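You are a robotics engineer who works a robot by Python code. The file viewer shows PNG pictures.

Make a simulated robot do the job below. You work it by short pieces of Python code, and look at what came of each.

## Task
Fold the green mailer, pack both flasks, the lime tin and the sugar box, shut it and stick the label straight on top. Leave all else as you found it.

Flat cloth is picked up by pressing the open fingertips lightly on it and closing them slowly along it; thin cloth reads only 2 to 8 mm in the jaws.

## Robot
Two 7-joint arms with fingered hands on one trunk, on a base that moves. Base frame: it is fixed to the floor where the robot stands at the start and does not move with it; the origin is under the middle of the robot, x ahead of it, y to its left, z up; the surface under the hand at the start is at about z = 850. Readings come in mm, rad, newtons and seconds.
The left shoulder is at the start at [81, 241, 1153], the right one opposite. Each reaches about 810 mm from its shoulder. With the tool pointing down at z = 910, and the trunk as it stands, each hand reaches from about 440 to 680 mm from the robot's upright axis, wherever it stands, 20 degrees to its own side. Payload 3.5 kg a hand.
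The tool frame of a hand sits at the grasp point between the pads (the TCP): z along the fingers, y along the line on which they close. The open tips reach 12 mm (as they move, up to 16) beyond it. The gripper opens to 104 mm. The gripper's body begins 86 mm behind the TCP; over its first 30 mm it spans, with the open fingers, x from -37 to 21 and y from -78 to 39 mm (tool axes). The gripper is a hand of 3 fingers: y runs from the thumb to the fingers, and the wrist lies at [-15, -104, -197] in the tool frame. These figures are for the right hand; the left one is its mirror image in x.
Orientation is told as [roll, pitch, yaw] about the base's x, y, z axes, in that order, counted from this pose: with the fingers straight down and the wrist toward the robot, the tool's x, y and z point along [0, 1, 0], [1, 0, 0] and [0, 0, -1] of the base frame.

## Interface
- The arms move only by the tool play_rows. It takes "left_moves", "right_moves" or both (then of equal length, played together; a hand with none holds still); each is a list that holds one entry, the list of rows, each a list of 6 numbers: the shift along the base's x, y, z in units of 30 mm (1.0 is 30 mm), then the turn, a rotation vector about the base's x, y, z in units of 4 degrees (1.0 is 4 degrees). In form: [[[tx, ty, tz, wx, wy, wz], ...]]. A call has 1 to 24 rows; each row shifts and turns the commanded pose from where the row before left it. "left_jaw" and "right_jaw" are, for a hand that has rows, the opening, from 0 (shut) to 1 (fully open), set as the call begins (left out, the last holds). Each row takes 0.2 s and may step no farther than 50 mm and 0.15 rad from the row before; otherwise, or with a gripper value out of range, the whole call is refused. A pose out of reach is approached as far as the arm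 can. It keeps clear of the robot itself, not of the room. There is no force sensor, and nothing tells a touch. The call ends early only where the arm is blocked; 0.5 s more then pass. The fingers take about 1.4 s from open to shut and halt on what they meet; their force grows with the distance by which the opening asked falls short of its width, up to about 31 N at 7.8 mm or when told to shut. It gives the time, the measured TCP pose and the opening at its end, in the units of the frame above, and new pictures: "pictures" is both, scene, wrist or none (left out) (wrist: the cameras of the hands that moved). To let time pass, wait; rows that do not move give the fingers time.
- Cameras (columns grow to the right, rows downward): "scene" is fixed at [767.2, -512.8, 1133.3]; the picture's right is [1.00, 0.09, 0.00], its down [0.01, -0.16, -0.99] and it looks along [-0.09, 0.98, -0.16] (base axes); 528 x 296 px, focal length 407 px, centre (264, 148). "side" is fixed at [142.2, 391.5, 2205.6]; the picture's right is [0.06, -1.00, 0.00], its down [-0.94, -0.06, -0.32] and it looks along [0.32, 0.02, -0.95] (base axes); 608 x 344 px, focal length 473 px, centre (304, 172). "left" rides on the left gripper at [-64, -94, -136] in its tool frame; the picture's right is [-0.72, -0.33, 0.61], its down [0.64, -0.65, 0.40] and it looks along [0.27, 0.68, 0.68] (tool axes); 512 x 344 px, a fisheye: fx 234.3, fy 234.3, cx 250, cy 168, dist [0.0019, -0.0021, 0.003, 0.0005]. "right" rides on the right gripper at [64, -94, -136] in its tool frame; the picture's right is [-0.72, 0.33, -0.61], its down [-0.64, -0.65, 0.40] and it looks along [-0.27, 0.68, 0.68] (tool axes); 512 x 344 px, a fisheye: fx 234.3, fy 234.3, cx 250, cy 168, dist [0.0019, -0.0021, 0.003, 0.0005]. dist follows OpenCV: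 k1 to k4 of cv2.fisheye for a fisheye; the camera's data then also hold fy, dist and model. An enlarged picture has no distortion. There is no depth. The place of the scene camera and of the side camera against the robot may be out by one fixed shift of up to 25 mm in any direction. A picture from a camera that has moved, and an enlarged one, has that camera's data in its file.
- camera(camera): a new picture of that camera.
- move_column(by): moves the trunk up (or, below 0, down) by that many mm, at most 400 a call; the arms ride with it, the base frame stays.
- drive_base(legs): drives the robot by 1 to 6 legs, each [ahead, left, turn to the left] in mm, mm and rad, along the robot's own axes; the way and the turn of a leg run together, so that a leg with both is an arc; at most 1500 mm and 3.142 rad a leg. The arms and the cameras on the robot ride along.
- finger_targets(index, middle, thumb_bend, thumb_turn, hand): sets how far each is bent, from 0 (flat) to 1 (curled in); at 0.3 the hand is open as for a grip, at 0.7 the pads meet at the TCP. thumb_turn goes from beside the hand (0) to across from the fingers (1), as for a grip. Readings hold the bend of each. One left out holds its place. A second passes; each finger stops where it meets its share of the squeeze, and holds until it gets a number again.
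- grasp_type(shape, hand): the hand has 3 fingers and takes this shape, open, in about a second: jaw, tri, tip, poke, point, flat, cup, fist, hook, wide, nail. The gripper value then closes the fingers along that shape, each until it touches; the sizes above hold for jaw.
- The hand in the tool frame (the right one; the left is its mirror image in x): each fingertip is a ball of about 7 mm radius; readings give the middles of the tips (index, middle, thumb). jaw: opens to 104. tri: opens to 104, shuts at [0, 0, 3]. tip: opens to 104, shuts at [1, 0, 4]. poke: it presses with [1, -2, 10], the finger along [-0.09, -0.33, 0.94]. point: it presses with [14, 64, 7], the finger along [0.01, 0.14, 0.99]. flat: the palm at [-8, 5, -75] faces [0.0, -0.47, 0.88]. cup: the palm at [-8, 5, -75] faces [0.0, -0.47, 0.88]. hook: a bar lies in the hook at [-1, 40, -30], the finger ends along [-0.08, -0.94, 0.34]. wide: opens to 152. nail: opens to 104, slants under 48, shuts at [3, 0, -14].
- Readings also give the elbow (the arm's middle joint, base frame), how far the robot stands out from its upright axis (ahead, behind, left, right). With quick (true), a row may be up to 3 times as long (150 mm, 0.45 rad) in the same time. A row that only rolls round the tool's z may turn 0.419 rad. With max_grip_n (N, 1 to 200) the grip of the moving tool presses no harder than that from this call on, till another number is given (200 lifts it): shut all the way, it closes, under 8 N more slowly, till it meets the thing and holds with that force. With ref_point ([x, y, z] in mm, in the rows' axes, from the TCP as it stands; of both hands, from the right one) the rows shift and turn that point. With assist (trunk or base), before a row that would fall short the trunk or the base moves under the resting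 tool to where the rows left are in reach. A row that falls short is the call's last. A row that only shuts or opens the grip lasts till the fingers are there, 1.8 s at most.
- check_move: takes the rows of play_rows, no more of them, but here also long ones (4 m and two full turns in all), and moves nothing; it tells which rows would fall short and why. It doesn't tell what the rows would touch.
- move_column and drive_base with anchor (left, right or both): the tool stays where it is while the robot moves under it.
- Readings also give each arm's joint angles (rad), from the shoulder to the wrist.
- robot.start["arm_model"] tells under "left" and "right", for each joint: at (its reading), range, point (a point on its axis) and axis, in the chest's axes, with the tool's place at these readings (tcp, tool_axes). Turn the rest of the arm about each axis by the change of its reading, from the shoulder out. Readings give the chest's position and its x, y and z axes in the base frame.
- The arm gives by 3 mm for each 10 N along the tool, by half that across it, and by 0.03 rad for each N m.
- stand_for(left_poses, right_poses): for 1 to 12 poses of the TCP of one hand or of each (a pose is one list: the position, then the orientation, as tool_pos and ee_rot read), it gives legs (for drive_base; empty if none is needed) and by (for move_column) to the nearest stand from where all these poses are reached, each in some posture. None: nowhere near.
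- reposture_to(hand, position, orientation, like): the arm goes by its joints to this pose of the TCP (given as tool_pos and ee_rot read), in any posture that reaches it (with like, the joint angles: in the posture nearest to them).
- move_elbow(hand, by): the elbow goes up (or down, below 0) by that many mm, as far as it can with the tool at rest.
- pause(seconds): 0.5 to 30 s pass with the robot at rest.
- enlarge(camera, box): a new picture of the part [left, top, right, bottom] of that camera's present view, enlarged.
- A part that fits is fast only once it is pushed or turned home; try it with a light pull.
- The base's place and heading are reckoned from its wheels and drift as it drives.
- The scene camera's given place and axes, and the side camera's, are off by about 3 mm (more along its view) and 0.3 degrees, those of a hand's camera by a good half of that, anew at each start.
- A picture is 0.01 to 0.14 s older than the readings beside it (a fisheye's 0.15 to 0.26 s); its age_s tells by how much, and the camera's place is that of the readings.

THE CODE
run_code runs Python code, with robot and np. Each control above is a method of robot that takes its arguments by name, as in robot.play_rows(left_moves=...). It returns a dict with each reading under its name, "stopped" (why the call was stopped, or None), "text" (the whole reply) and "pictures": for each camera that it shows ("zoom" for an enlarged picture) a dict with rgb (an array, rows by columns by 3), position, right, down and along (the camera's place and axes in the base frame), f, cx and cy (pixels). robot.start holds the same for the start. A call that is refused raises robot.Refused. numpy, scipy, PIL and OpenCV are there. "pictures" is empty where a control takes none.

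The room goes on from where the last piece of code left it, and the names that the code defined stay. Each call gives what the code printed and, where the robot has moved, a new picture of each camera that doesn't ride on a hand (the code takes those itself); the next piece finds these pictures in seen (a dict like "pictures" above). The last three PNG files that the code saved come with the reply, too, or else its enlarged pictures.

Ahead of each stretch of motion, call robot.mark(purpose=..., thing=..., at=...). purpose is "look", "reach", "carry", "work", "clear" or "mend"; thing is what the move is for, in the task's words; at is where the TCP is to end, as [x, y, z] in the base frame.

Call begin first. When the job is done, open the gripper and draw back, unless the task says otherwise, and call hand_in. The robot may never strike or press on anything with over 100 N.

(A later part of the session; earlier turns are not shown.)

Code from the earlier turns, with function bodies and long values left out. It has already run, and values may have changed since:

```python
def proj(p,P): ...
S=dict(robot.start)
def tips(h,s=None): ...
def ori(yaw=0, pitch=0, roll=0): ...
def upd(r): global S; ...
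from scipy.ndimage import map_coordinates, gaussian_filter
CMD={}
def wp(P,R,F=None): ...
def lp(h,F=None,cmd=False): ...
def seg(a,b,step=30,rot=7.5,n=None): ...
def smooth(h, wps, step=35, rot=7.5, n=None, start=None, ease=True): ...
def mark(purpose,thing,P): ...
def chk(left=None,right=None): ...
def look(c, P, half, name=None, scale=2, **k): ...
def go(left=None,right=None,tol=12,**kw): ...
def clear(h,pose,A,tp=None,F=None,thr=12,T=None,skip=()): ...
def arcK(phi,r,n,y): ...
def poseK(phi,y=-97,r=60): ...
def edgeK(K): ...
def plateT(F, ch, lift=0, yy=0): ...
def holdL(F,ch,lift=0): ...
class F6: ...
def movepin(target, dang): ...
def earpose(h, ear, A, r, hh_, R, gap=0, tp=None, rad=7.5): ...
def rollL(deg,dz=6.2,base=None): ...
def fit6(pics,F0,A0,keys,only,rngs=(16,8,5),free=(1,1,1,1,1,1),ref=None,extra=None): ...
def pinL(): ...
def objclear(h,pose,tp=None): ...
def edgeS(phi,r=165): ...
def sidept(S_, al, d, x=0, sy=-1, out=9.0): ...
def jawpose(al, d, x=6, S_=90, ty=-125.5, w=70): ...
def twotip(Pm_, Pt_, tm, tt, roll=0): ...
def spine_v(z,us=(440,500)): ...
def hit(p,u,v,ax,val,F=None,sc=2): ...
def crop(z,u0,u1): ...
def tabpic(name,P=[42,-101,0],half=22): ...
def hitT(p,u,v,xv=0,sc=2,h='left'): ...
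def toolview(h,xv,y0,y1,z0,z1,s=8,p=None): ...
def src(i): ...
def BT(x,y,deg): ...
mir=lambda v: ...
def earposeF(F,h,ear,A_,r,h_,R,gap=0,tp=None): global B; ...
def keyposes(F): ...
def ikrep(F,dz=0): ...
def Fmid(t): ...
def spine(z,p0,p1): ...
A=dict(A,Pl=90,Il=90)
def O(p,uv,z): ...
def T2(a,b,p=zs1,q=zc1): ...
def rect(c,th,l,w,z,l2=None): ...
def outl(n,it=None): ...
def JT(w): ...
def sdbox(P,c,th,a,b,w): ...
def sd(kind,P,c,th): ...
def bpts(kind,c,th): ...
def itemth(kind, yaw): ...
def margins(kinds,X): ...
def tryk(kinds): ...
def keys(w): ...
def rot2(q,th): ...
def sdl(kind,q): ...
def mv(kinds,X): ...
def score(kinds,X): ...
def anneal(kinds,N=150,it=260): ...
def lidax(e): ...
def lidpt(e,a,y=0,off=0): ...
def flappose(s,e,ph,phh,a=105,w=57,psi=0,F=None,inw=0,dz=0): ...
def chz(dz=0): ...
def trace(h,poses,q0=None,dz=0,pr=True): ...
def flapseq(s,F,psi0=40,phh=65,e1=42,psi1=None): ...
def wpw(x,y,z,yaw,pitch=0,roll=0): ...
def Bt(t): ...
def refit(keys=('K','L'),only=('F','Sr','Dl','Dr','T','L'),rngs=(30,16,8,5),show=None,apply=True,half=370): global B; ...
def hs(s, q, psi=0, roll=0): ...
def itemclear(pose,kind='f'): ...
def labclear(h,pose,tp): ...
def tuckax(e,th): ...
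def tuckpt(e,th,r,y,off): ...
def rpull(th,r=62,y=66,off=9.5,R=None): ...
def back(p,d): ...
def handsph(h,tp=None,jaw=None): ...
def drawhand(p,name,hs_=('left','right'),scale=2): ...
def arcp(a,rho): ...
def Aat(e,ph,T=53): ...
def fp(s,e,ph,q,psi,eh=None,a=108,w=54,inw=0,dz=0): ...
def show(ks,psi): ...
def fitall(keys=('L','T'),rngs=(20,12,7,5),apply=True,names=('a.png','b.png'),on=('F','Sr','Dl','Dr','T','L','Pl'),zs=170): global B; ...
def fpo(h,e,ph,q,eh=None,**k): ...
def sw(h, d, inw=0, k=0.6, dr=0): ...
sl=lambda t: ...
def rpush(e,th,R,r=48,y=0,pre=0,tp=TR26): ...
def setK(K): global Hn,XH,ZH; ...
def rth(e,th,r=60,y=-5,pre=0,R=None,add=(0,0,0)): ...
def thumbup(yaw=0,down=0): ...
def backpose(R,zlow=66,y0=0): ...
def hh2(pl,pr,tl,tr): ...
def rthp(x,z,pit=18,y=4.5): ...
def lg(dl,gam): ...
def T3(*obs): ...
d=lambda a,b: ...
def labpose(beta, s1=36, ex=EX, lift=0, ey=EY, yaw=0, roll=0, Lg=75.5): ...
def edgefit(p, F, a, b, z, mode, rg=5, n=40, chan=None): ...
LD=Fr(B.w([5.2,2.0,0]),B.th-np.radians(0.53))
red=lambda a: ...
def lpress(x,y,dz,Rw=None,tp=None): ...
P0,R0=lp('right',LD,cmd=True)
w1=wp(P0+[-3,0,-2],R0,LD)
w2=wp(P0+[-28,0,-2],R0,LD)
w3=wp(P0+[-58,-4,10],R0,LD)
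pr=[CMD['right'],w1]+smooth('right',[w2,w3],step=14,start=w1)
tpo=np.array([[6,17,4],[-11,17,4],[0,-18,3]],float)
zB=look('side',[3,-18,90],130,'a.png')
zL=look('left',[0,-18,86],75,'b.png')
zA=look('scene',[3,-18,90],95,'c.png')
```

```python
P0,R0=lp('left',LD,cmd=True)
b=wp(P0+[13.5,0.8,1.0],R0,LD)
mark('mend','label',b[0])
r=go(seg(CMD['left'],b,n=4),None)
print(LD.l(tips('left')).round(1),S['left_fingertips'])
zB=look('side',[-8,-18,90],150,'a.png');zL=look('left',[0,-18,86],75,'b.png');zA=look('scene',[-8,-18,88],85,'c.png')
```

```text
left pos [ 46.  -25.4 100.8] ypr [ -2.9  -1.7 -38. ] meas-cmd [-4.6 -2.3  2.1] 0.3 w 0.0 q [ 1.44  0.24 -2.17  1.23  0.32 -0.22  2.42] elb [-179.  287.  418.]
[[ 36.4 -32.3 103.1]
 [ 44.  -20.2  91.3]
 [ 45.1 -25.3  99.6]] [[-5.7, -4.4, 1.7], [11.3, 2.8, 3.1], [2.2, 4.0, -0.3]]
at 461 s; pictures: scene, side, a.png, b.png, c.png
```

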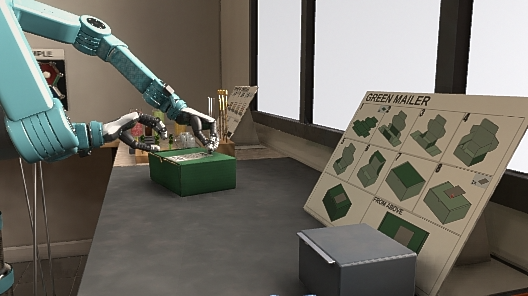

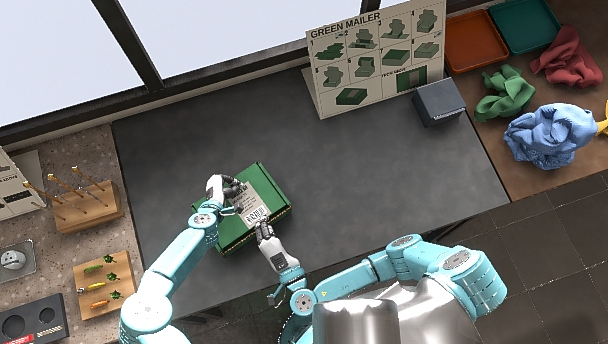

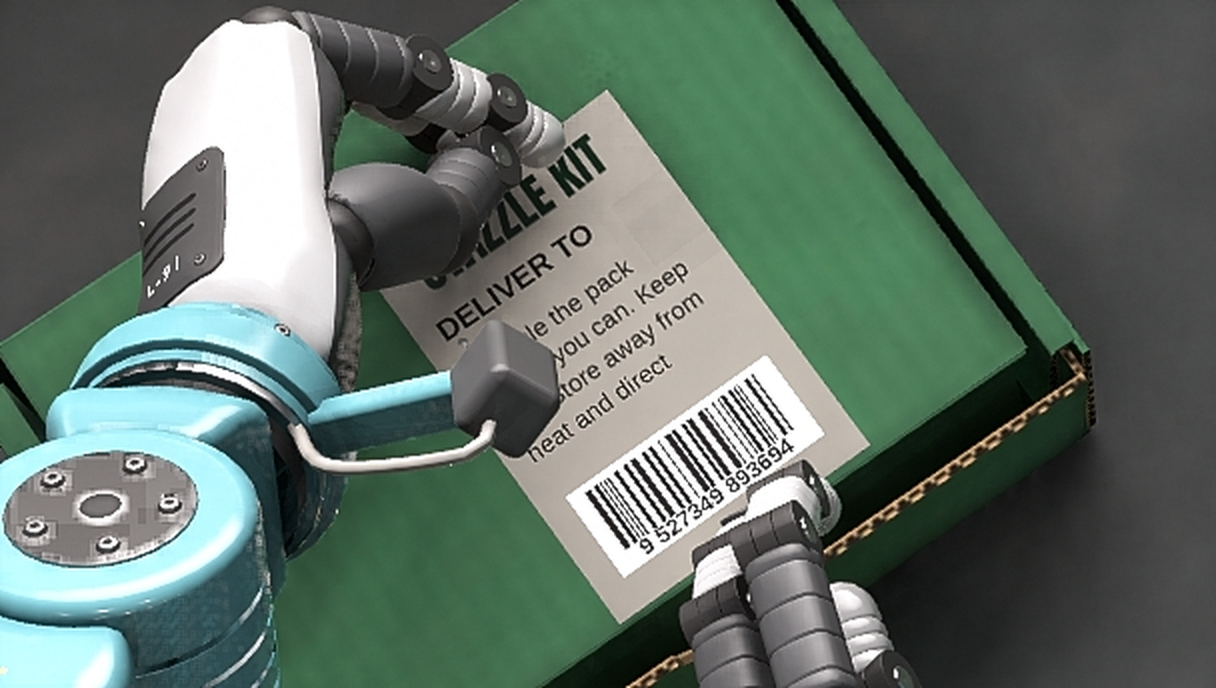

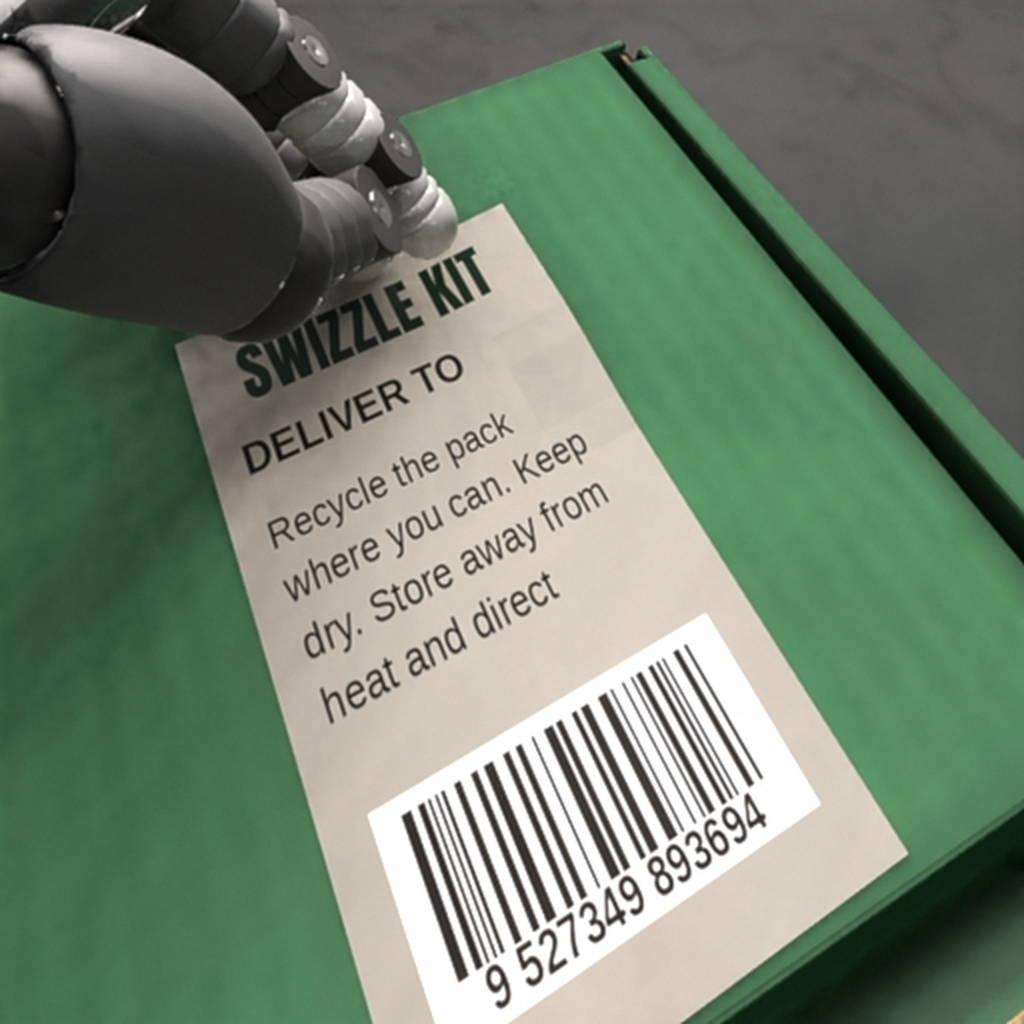

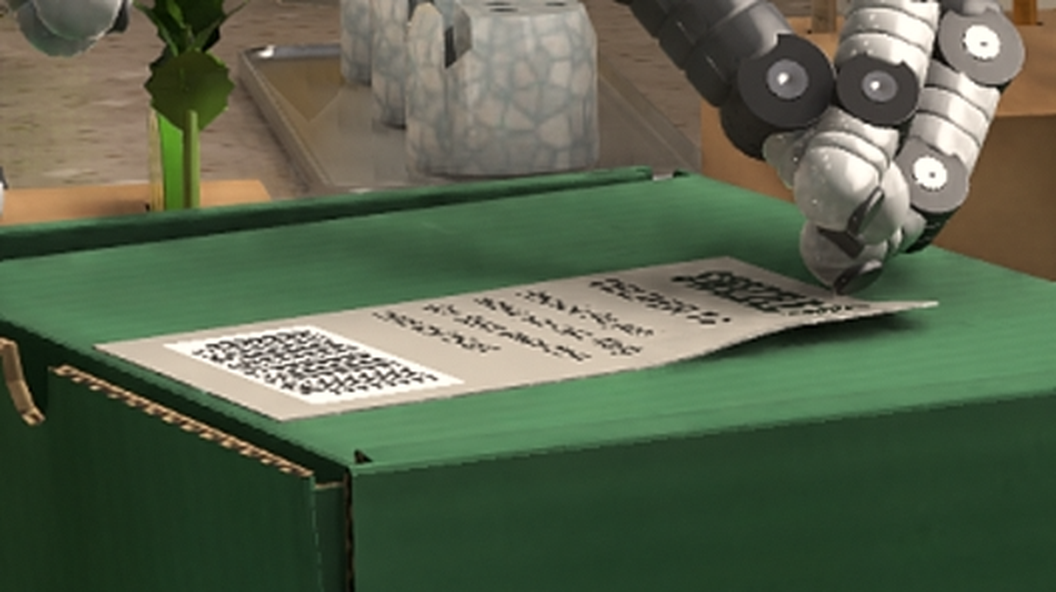

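```python
for n,obs in (('FR',[(zB,607,89),(zA,938,303)]),('NR',[(zB,869,447),(zA,283,419)]),('NL',[(zB,620,624),(zA,95,346)]),('FL',[(zL,176,346),(zA,728,257)])):
    X,r=T3(*obs);print(n,LD.l(X).round(1),r)
print('right',edgefit(zB,LD,(-65,-58),(0,-57.5),83.5,+1,chan=red))
print('left',edgefit(zB,LD,(-68,17),(-30,17.5),83.5,-1,chan=red))
zW=look('side',[0,0,84],250,'a.png')
print('lid back',edgefit(zW,LD,(77,-90),(77,-35),83,+1))
print('lid right',edgefit(zW,LD,(-60,-107),(60,-107),83.5,0))
print('lid front',edgefit(zW,LD,(-76,-100),(-76,-62),83,-1,rg=4),edgefit(zW,LD,(-76,25),(-76,95),83,-1,rg=4))
zC=look('side',[-62,-25,84],75,'b.png');zR=look('right',[-15,-18,88],70,'c.png')
```

```text
FR [ 43.6 -56.7  87. ] [0.2, 0.2]
NR [-70.2 -58.7  80.2] [0.3, 0.3]
NL [-71.5  16.8  79.9] [0.1, 0.1]
FL [42.6 21.3 82.9] [0.7, 0.7]
right (0.45, array([-32.5, -58.3]), 0.05)
left (0.27, array([-49. ,  17.5]), 0.04)
lid back (-0.09, array([ 78.3, -62.5]), 0.07)
lid right (-0.11, array([   0., -107.]), 0.06)
lid front (-0.0, array([-74.3, -81. ]), 0.07) (0.06, array([-74.3,  60. ]), 0.07)
at 461 s; pictures: a.png, b.png, c.png
```

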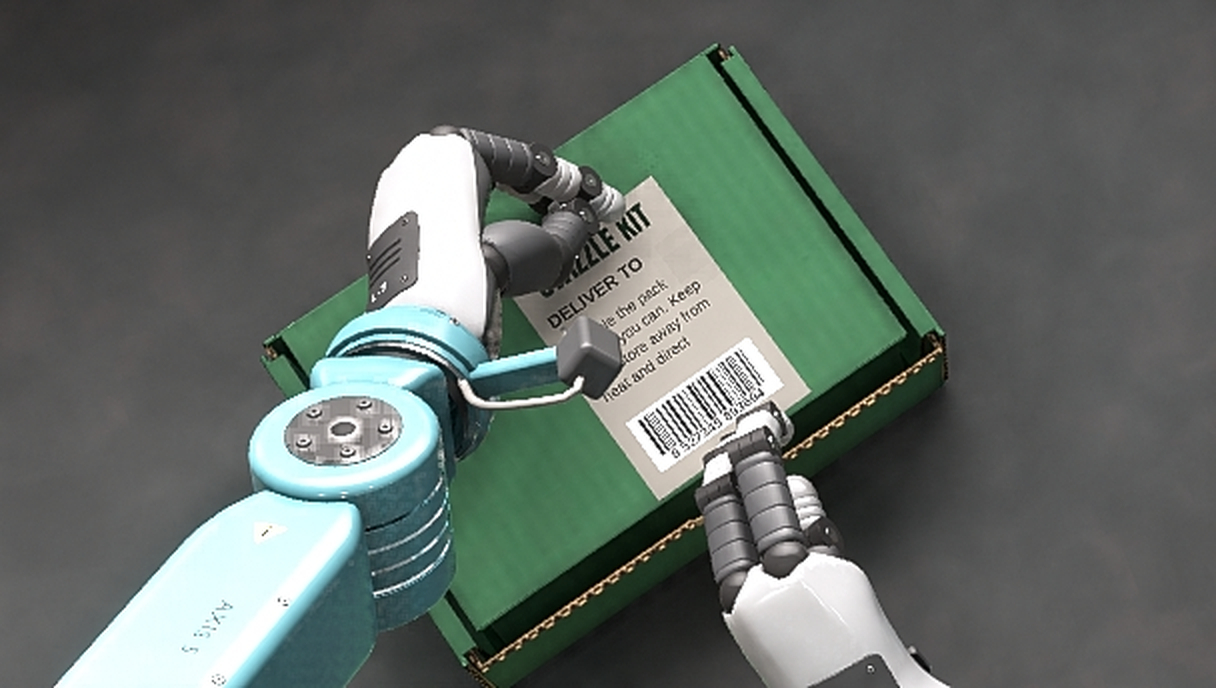

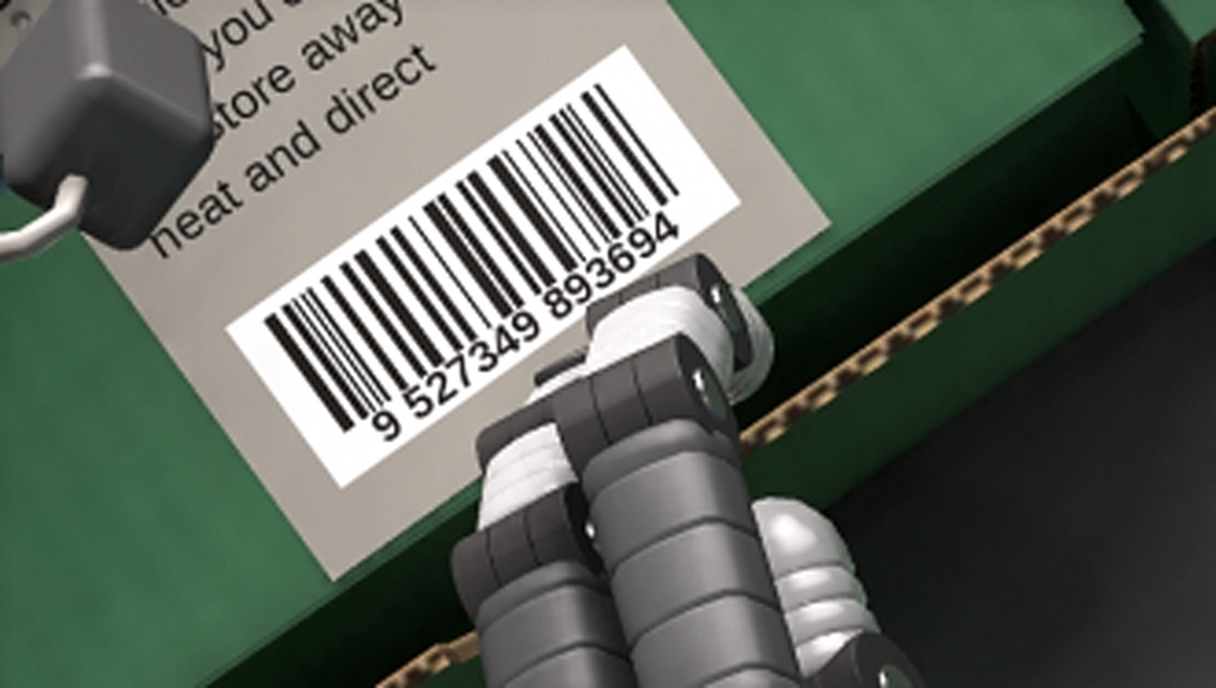

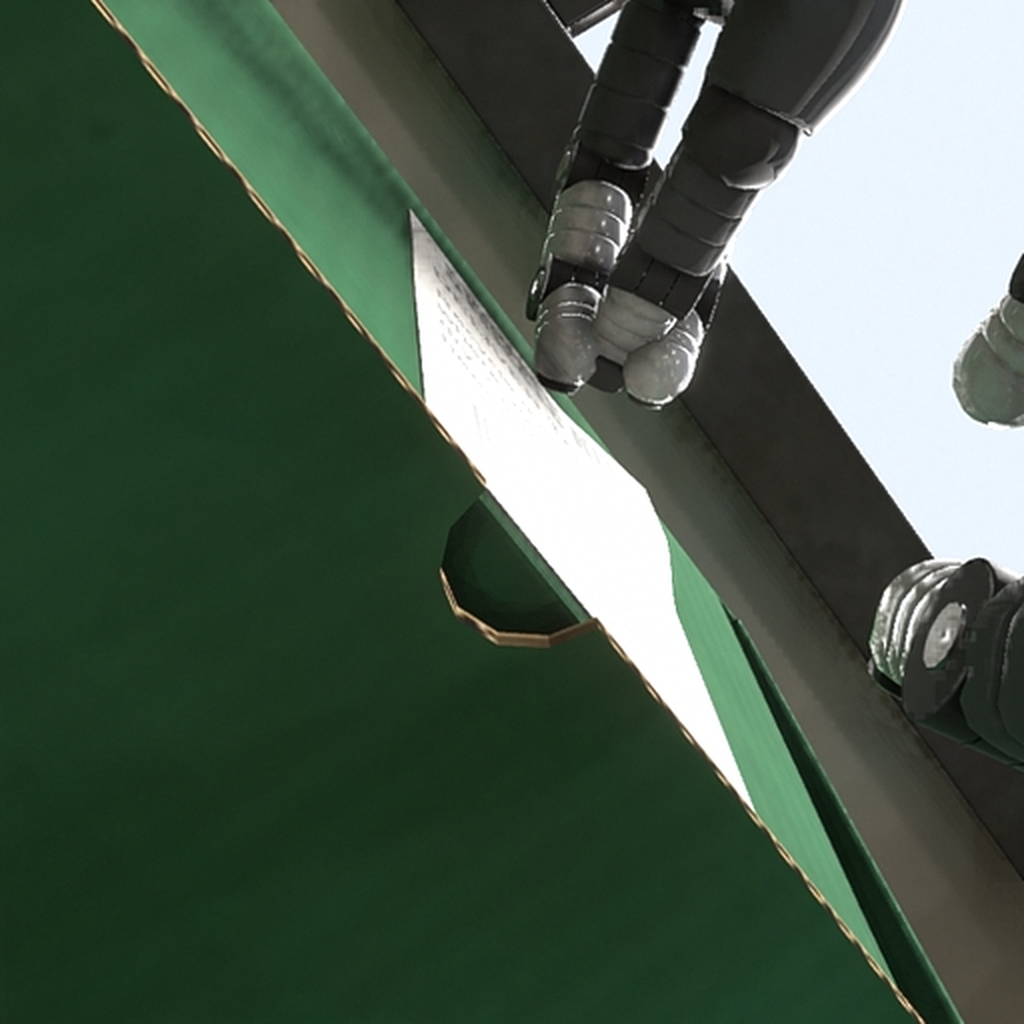

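```python
from PIL import Image
def rect(p,x0,x1,y0,y1,z,s=7):
    xs=np.arange(x1,x0,-1/s);ys=np.arange(y1,y0,-1/s);X,Y=np.meshgrid(xs,ys,indexing='ij')
    Z=z(X) if callable(z) else np.full(X.shape,z)
    uv=proj(p,LD.w(np.c_[X.ravel(),Y.ravel(),Z.ravel()]))-0.5
    return np.stack([map_coordinates(p['rgb'][...,c].astype(float),[uv[:,1],uv[:,0]],order=1).reshape(X.shape) for c in range(3)],-1)
zl=lambda X:80+(X+71)*3/114
zL=look('left',[0,-18,86],75)
im=rect(zL,-80,50,-70,30,zl)
g=im[...,0];m=np.median(g[300:500,200:500]);o=np.clip((g-m)*5+128,0,255)
Image.fromarray(np.hstack([im.astype('uint8'),np.repeat(o[...,None],3,2).astype('uint8')])).save('a.png')
zA2=look('scene',[25,-35,85],40,'b.png')
```

```text
at 461 s; pictures: a.png, b.png
```

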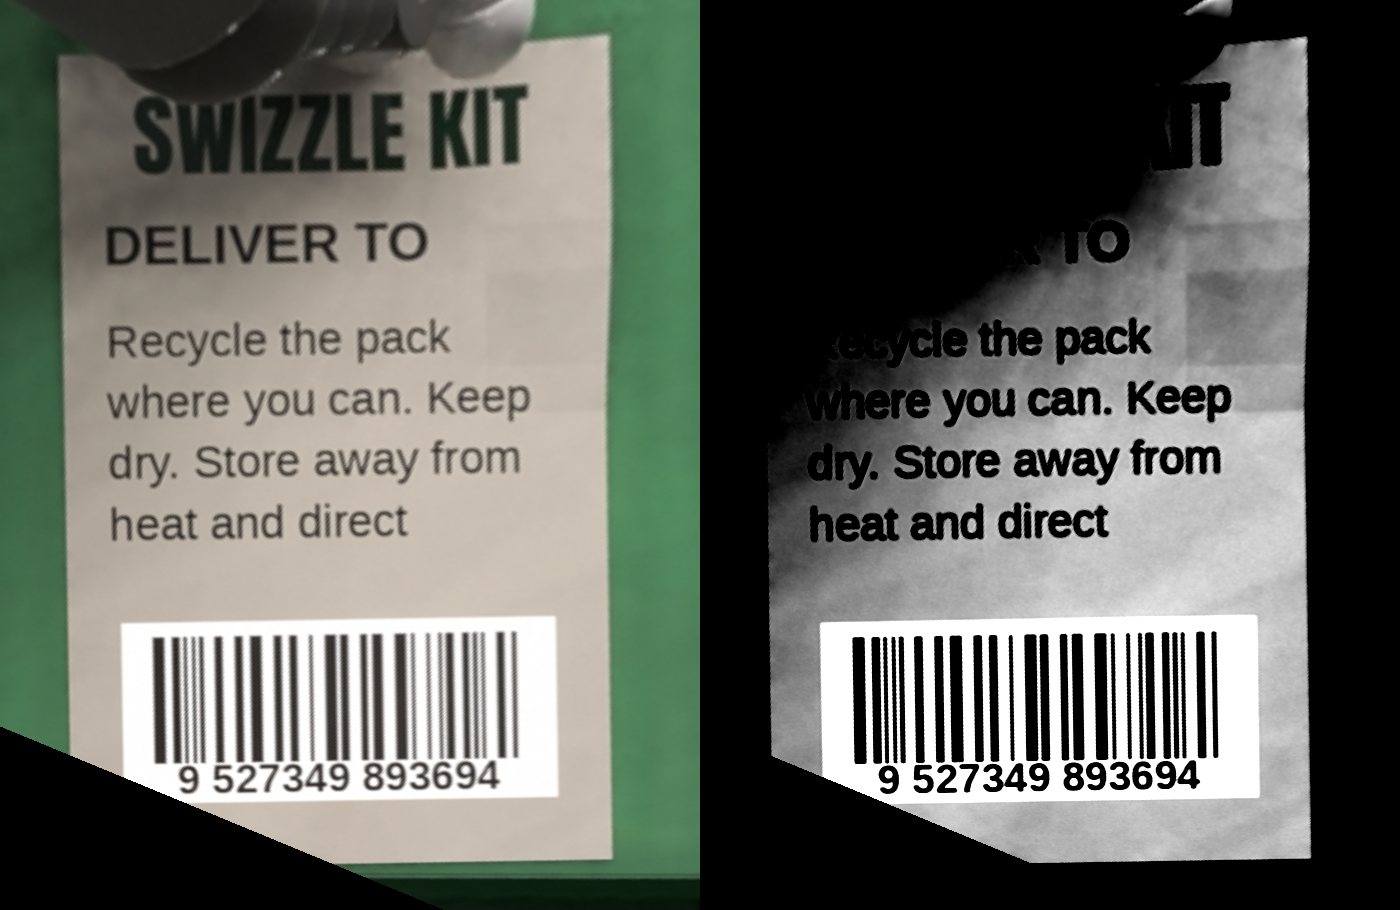

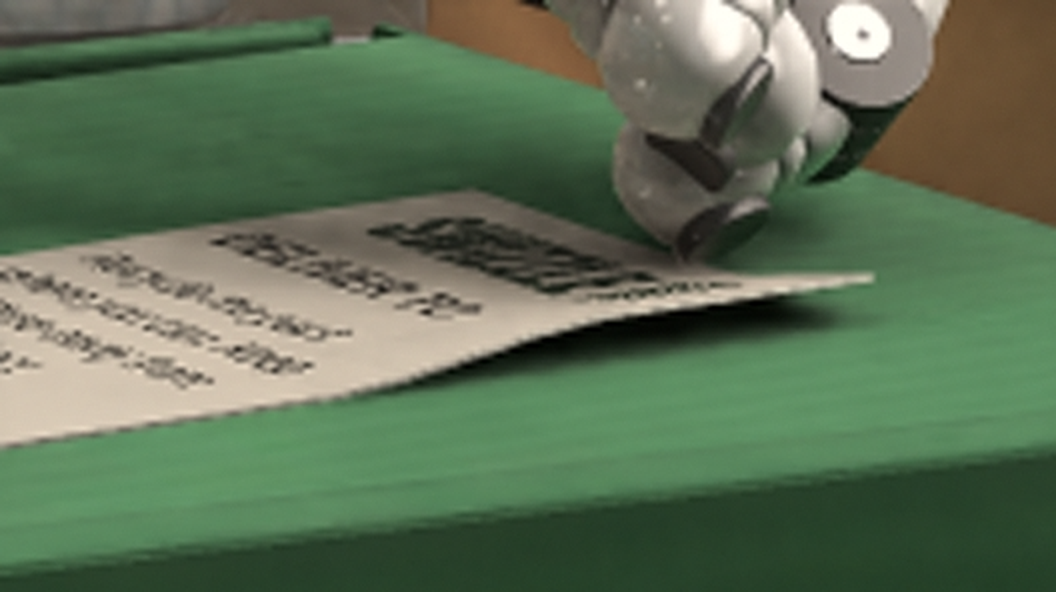

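```python
RF=ori(4,10,0)
def fpose(x,y,z,t=np.array([0,106,-19.]),Rl=None):
    Rl=RF if Rl is None else Rl
    return wp(np.array([x,y,z])-Rl@t,Rl,LD)
rdy=fpose(12,-20,152)
print(LD.l(rdy[0]))
P0,R0=lp('left',LD,cmd=True)
lw=[wp(P0+[2,6,20],R0,LD),wp([50,60,160],R0,LD),wp([40,135,175],R0,LD)]
pl=smooth('left',lw,step=30)
pr=[CMD['right']]*1+smooth('right',[rdy],rot=7,n=len(pl)) 
print(len(pl),len(pr))
n=max(len(pl),len(pr))
for i in range(n):
    a=pl[min(i,len(pl)-1)];b=pr[min(i,len(pr)-1)]
    print(LD.l(a[0]).round(),LD.l(b[0]).round(),clear('right',b,A,None,thr=15),hh2(a,b,None,None)[0])
print(chk(pl,pr))
test=pr+seg(rdy,fpose(24,-20,90))+seg(fpose(24,-20,90),fpose(37,-33,90))+seg(fpose(37,-33,90),fpose(-52,-33,88))+seg(fpose(-52,-33,88),fpose(-52,-7,88))+seg(fpose(-52,-7,88),fpose(37,-7,88))
print(chk(None,test))
```

```text
[-88.844 -27.052 114.882]
8 9
[ 47. -20. 117.] [-99. -22. 132.] {} 72
[ 50.  -4. 133.] [-98. -22. 130.] {} 91
[ 51.  20. 146.] [-96. -23. 128.] {} 107
[ 50.  47. 156.] [-95. -24. 125.] {} 116
[ 49.  72. 163.] [-94. -24. 123.] {} 124
[ 46.  97. 170.] [-92. -25. 121.] {} 133
[ 42. 123. 174.] [-91. -26. 118.] {} 147
[ 40. 135. 175.] [-89. -27. 116.] {} 155
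[ 40. 135. 175.] [-89. -27. 115.] {} 154
every row is in reach
every row is in reach
at 461 s; pictures: scene, side
```

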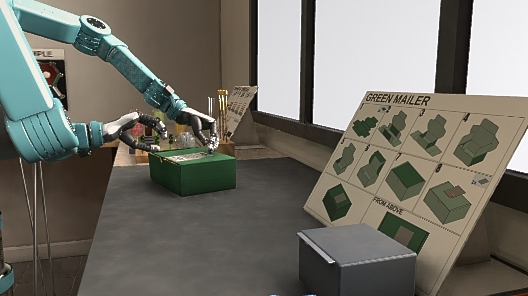

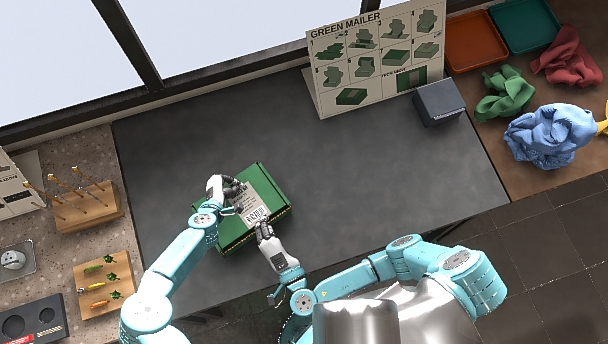

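```python
rdy=fpose(12,-20,157)
pr=[CMD['right']]+smooth('right',[rdy],rot=7,n=len(pl))
mark('reach','label',rdy[0])
r=go(pl,pr)
r=upd(robot.grasp_type(shape='flat',hand='right'))
print(S['right_fingertips'],LD.l(tips('right')).round(1));print(lp('right',LD)[0]-lp('right',LD,cmd=True)[0])
zB=look('side',[-8,-18,90],190,'a.png');zR=look('right',[-5,-18,95],110,'b.png');zA=look('scene',[-20,-18,115],130,'c.png')
```

```text
left pos [ 43.7 138.5 170.7] ypr [ -2.8  -1.8 -38. ] meas-cmd [-2.7  1.9 -4.3] 0.4 w 0.0 q [ 1.73  0.67 -2.34  1.54  0.39 -0.03  2.28] elb [-219.  414.  497.]
right pos [-84.  -23.6 118. ] ypr [3.5 9.8 0.3] meas-cmd [-0.1  0.6 -1.9] 0.4 w 21.0 q [ 0.42  0.22 -0.96  1.95 -0.21 -1.47  0.92] elb [-358. -279.  213.]
[[11.4, 90.9, -18.7], [-10.2, 103.7, -15.4], [45.0, 54.1, -46.4]] [[ -3.4  -9.6 151.5]
 [ 11.2 -30.3 150.3]
 [-46.5  21.  172.7]]
[-0.028  0.237 -2.182]
at 464 s; pictures: scene, side, a.png, b.png, c.png
```

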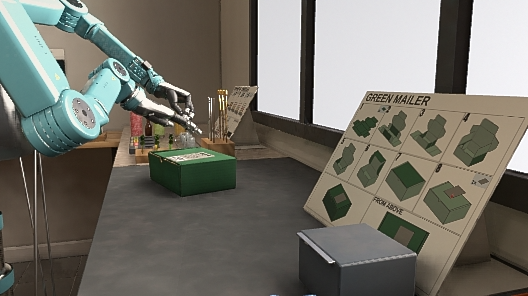

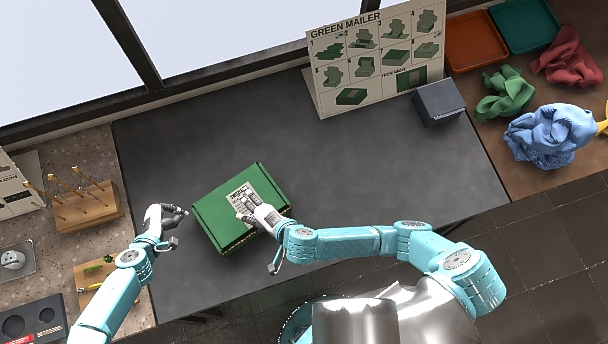

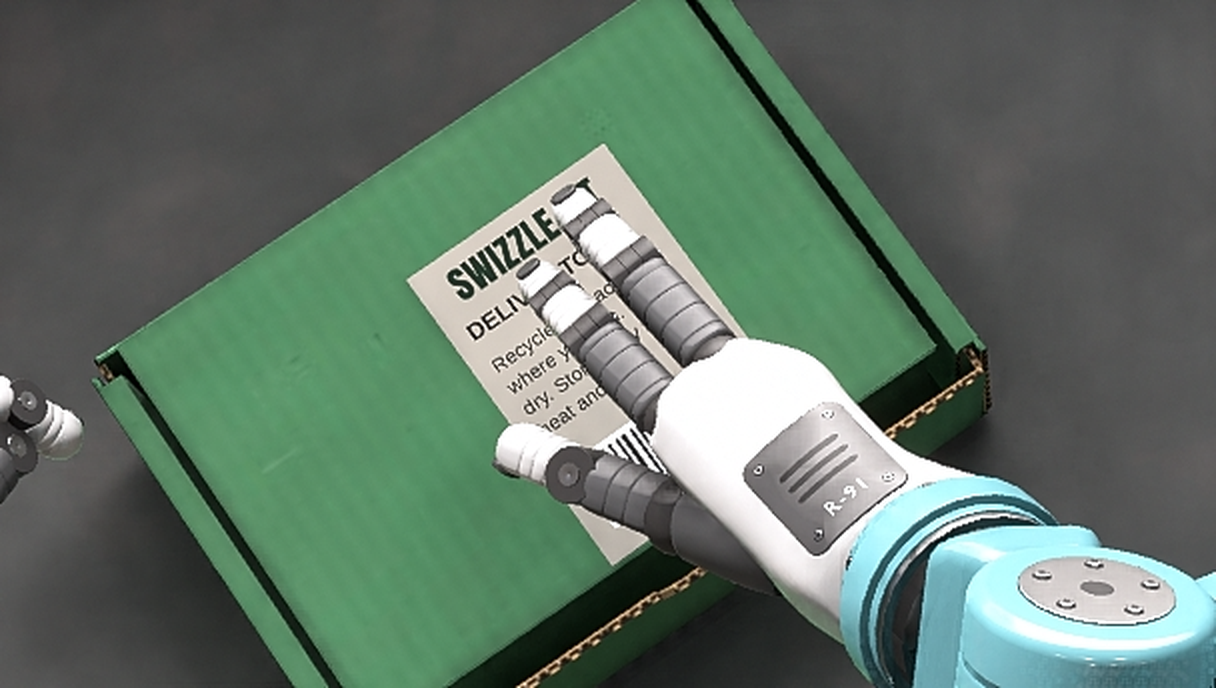

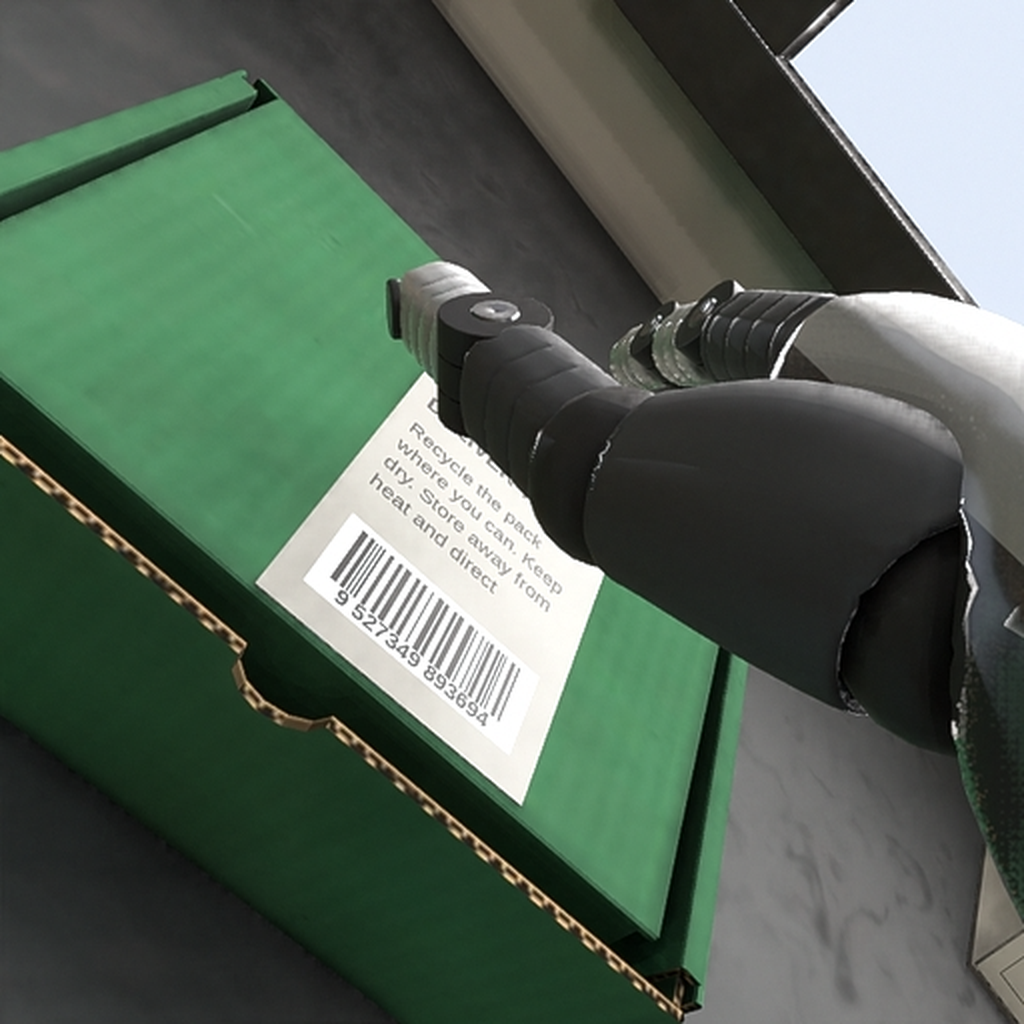

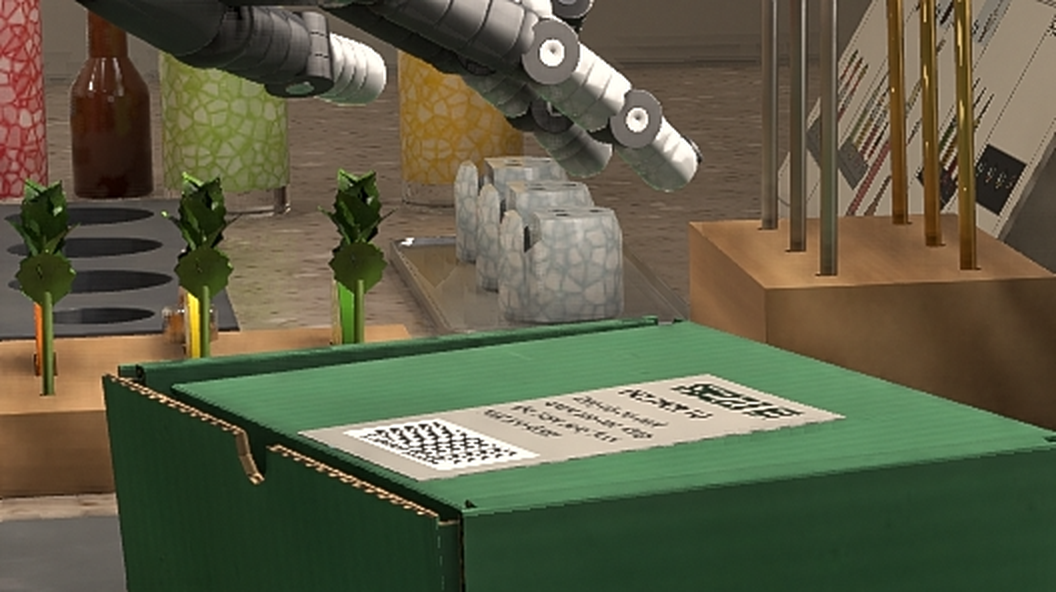

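```python
for n,obs in (('FR',[(zB,604,144),(zA,846,415)]),('FL',[(zB,407,277),(zA,709,374)]),('NL',[(zB,613,566),(zA,300,432)]),('NL',[(zR,257,582),(zA,300,432)]),('NR',[(zR,522,805),(zA,422,478)])):
    X,r=T3(*obs);print(n,LD.l(X).round(1),r)
def edges():
    zW=look('side',[0,0,84],250)
    print('lid back',edgefit(zW,LD,(77.5,-90),(77.5,90),83,+1),'lid right',edgefit(zW,LD,(-60,-107),(60,-107),82,0),'front',edgefit(zW,LD,(-75.5,45),(-75.5,95),80,-1,rg=4))
edges()
tF=np.array(S['right_fingertips']);tm=tF[:2].mean(0);RF=ori(4,16,0)
print((tF@RF.T-tm@RF.T).round(1))
lidz=lambda x:80+(x+71)*3/114
def fp(x,y,dz,Rl=None): return fpose(x,y,lidz(x)+7.3+dz,tm,Rl)
a=fp(21,-20,9);b=fp(21,-20,0)
pr=smooth('right',[a],step=20,ease=False)+seg(a,b,n=3)
mark('work','label',b[0])
r=go(None,pr)
print(S['right_fingertips'],LD.l(tips('right')).round(1))
zB=look('side',[10,-18,90],130,'a.png');zL=look('left',[10,-18,86],80,'b.png');zA=look('scene',[10,-18,90],70,'c.png')
```

```text
FR [ 43.9 -56.9  84.2] [0.1, 0.1]
FL [43.  18.6 84. ] [0.4, 0.4]
NL [-71.   16.7  80. ] [0.4, 0.4]
NL [-70.4  17.2  79.9] [0.0, 0.0]
NR [-69.  -58.1  80.2] [0.3, 0.3]
lid back (-0.0, array([78.6,  0. ]), 0.07) lid right (-0.11, array([   0. , -107.2]), 0.06) front (0.21, array([-73.2,  70. ]), 0.07)
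[[ -7.3  10.3  -0.2]
 [  7.3 -10.3   0.2]
 [-52.6  40.8  16.3]]
right pos [-63.3 -26.8  44.4] ypr [ 3.6 15.8 -0.2] meas-cmd [-0.7 -2.6 -2.1] 0.3 w 96.2 q [ 0.36  0.23 -1.02  1.7  -0.4  -1.16  1.08] elb [-374. -282.  208.]
[[11.4, 96.3, -25.1], [-10.7, 105.6, -19.5], [40.1, 56.1, -46.1]] [[ 16.5 -11.7  94.7]
 [ 28.6 -33.   91.9]
 [-29.8  13.7 103.9]]
at 466 s; pictures: scene, side, a.png, b.png, c.png
```

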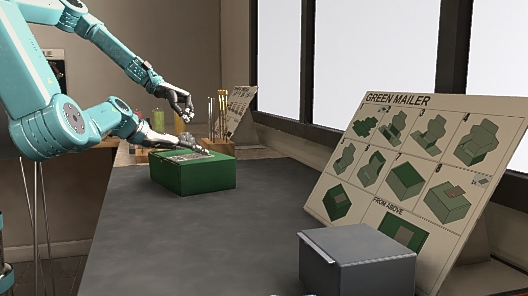

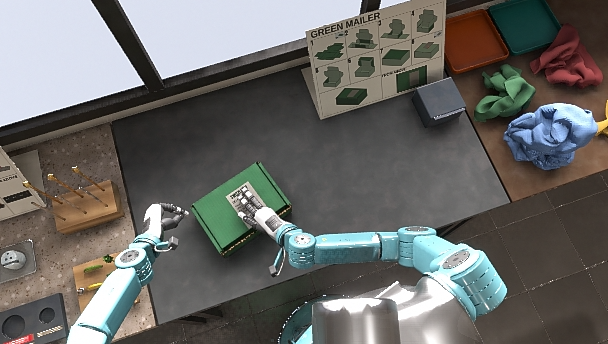

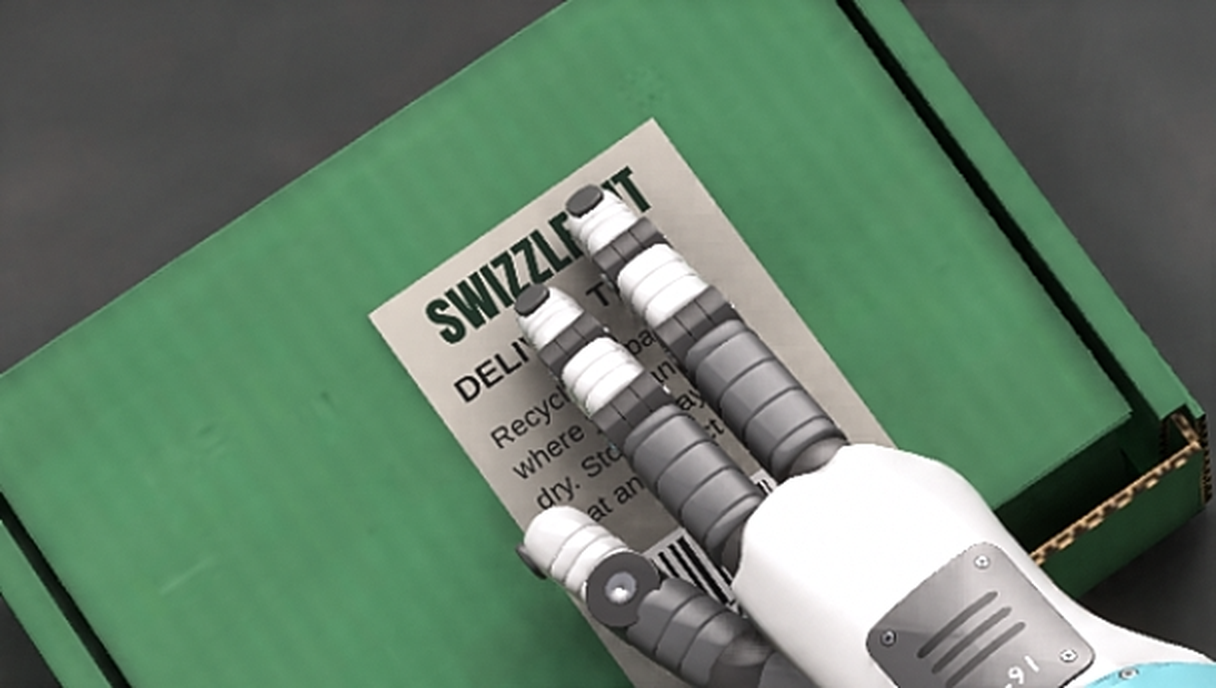

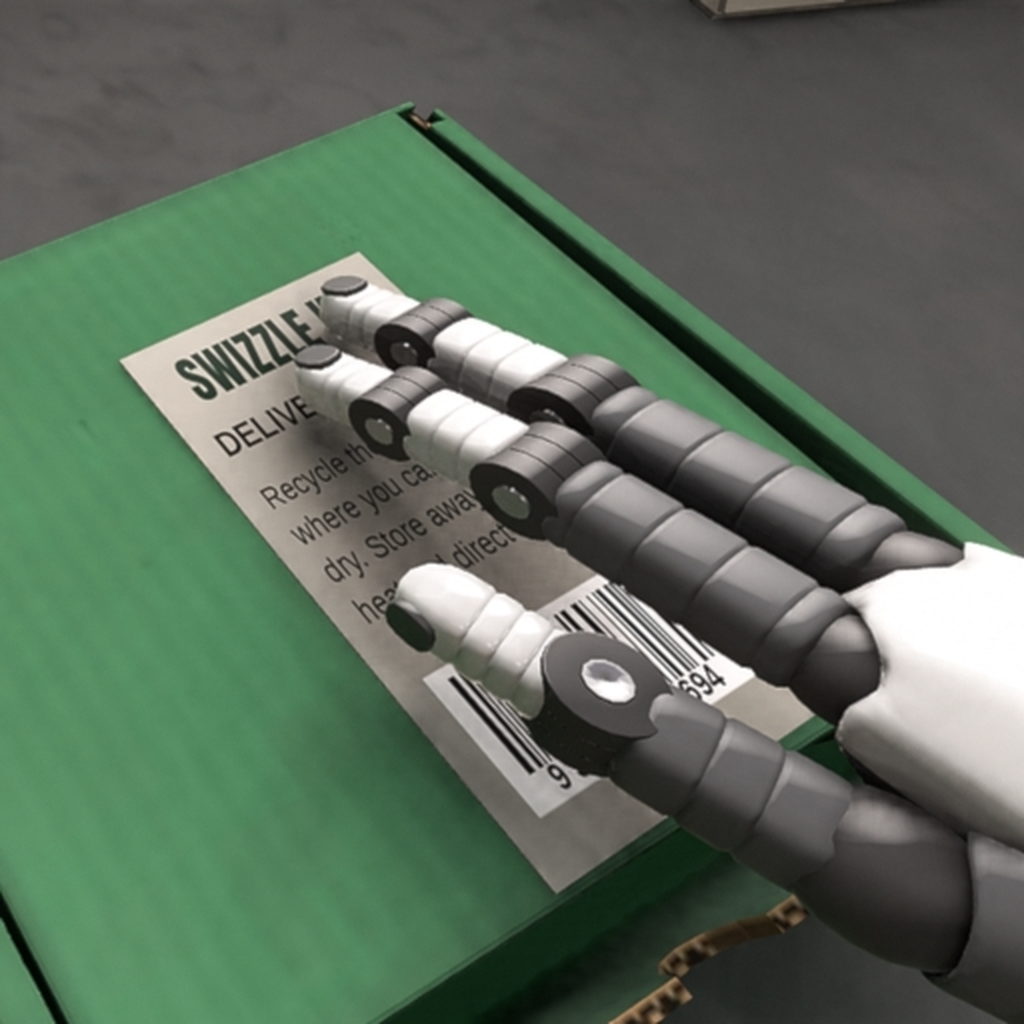

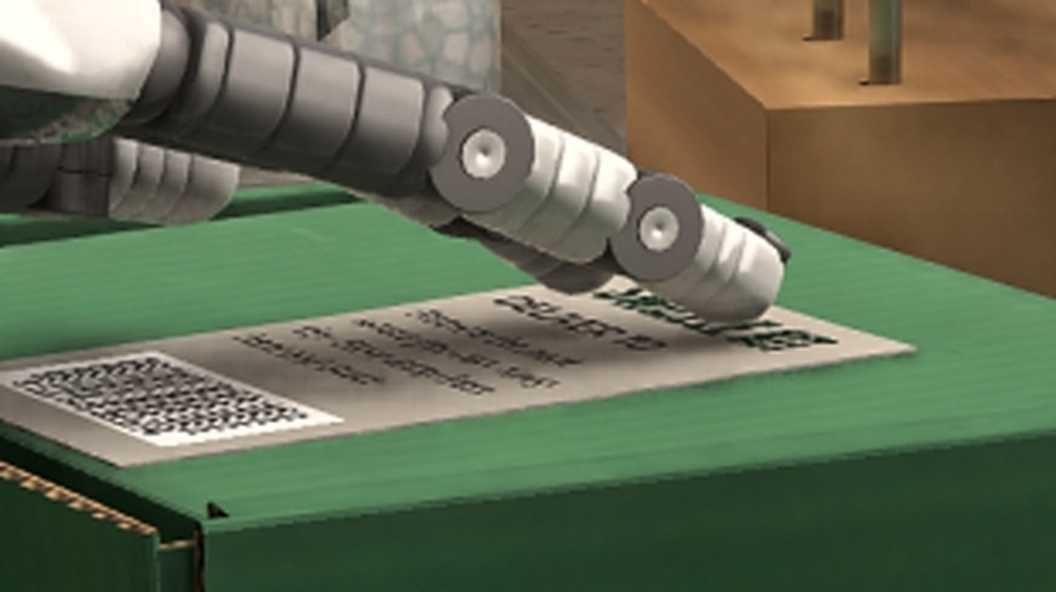

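```python
P0,R0=lp('right',LD,cmd=True)
W=lambda d:wp(P0+np.array(d,float),R0,LD)
pr=[W([-3,6,1.5]),W([-6,12,0.5]),W([-6.6,12.5,-2]),W([-6.6,12.5,-3.8])]
r=go(None,pr)
print(S['right_fingertips'],LD.l(tips('right')).round(1))
zB=look('side',[10,-18,90],130);zL=look('left',[10,-18,86],80,'b.png');zA=look('scene',[10,-18,90],70,'c.png')
```

```text
right pos [-67.1 -11.8  41.1] ypr [ 3.4 15.8 -0.2] meas-cmd [ 2.  -0.2 -1.6] 0.3 w 96.2 q [ 0.35  0.19 -1.03  1.67 -0.43 -1.16  1.1 ] elb [-377. -268.  205.]
[[11.4, 96.3, -25.1], [-11.0, 107.3, -20.3], [40.1, 56.1, -46.1]] [[ 12.7   2.9  91.4]
 [ 26.1 -18.6  89.8]
 [-33.5  28.5 100.6]]
at 467 s; pictures: scene, side, b.png, c.png
```

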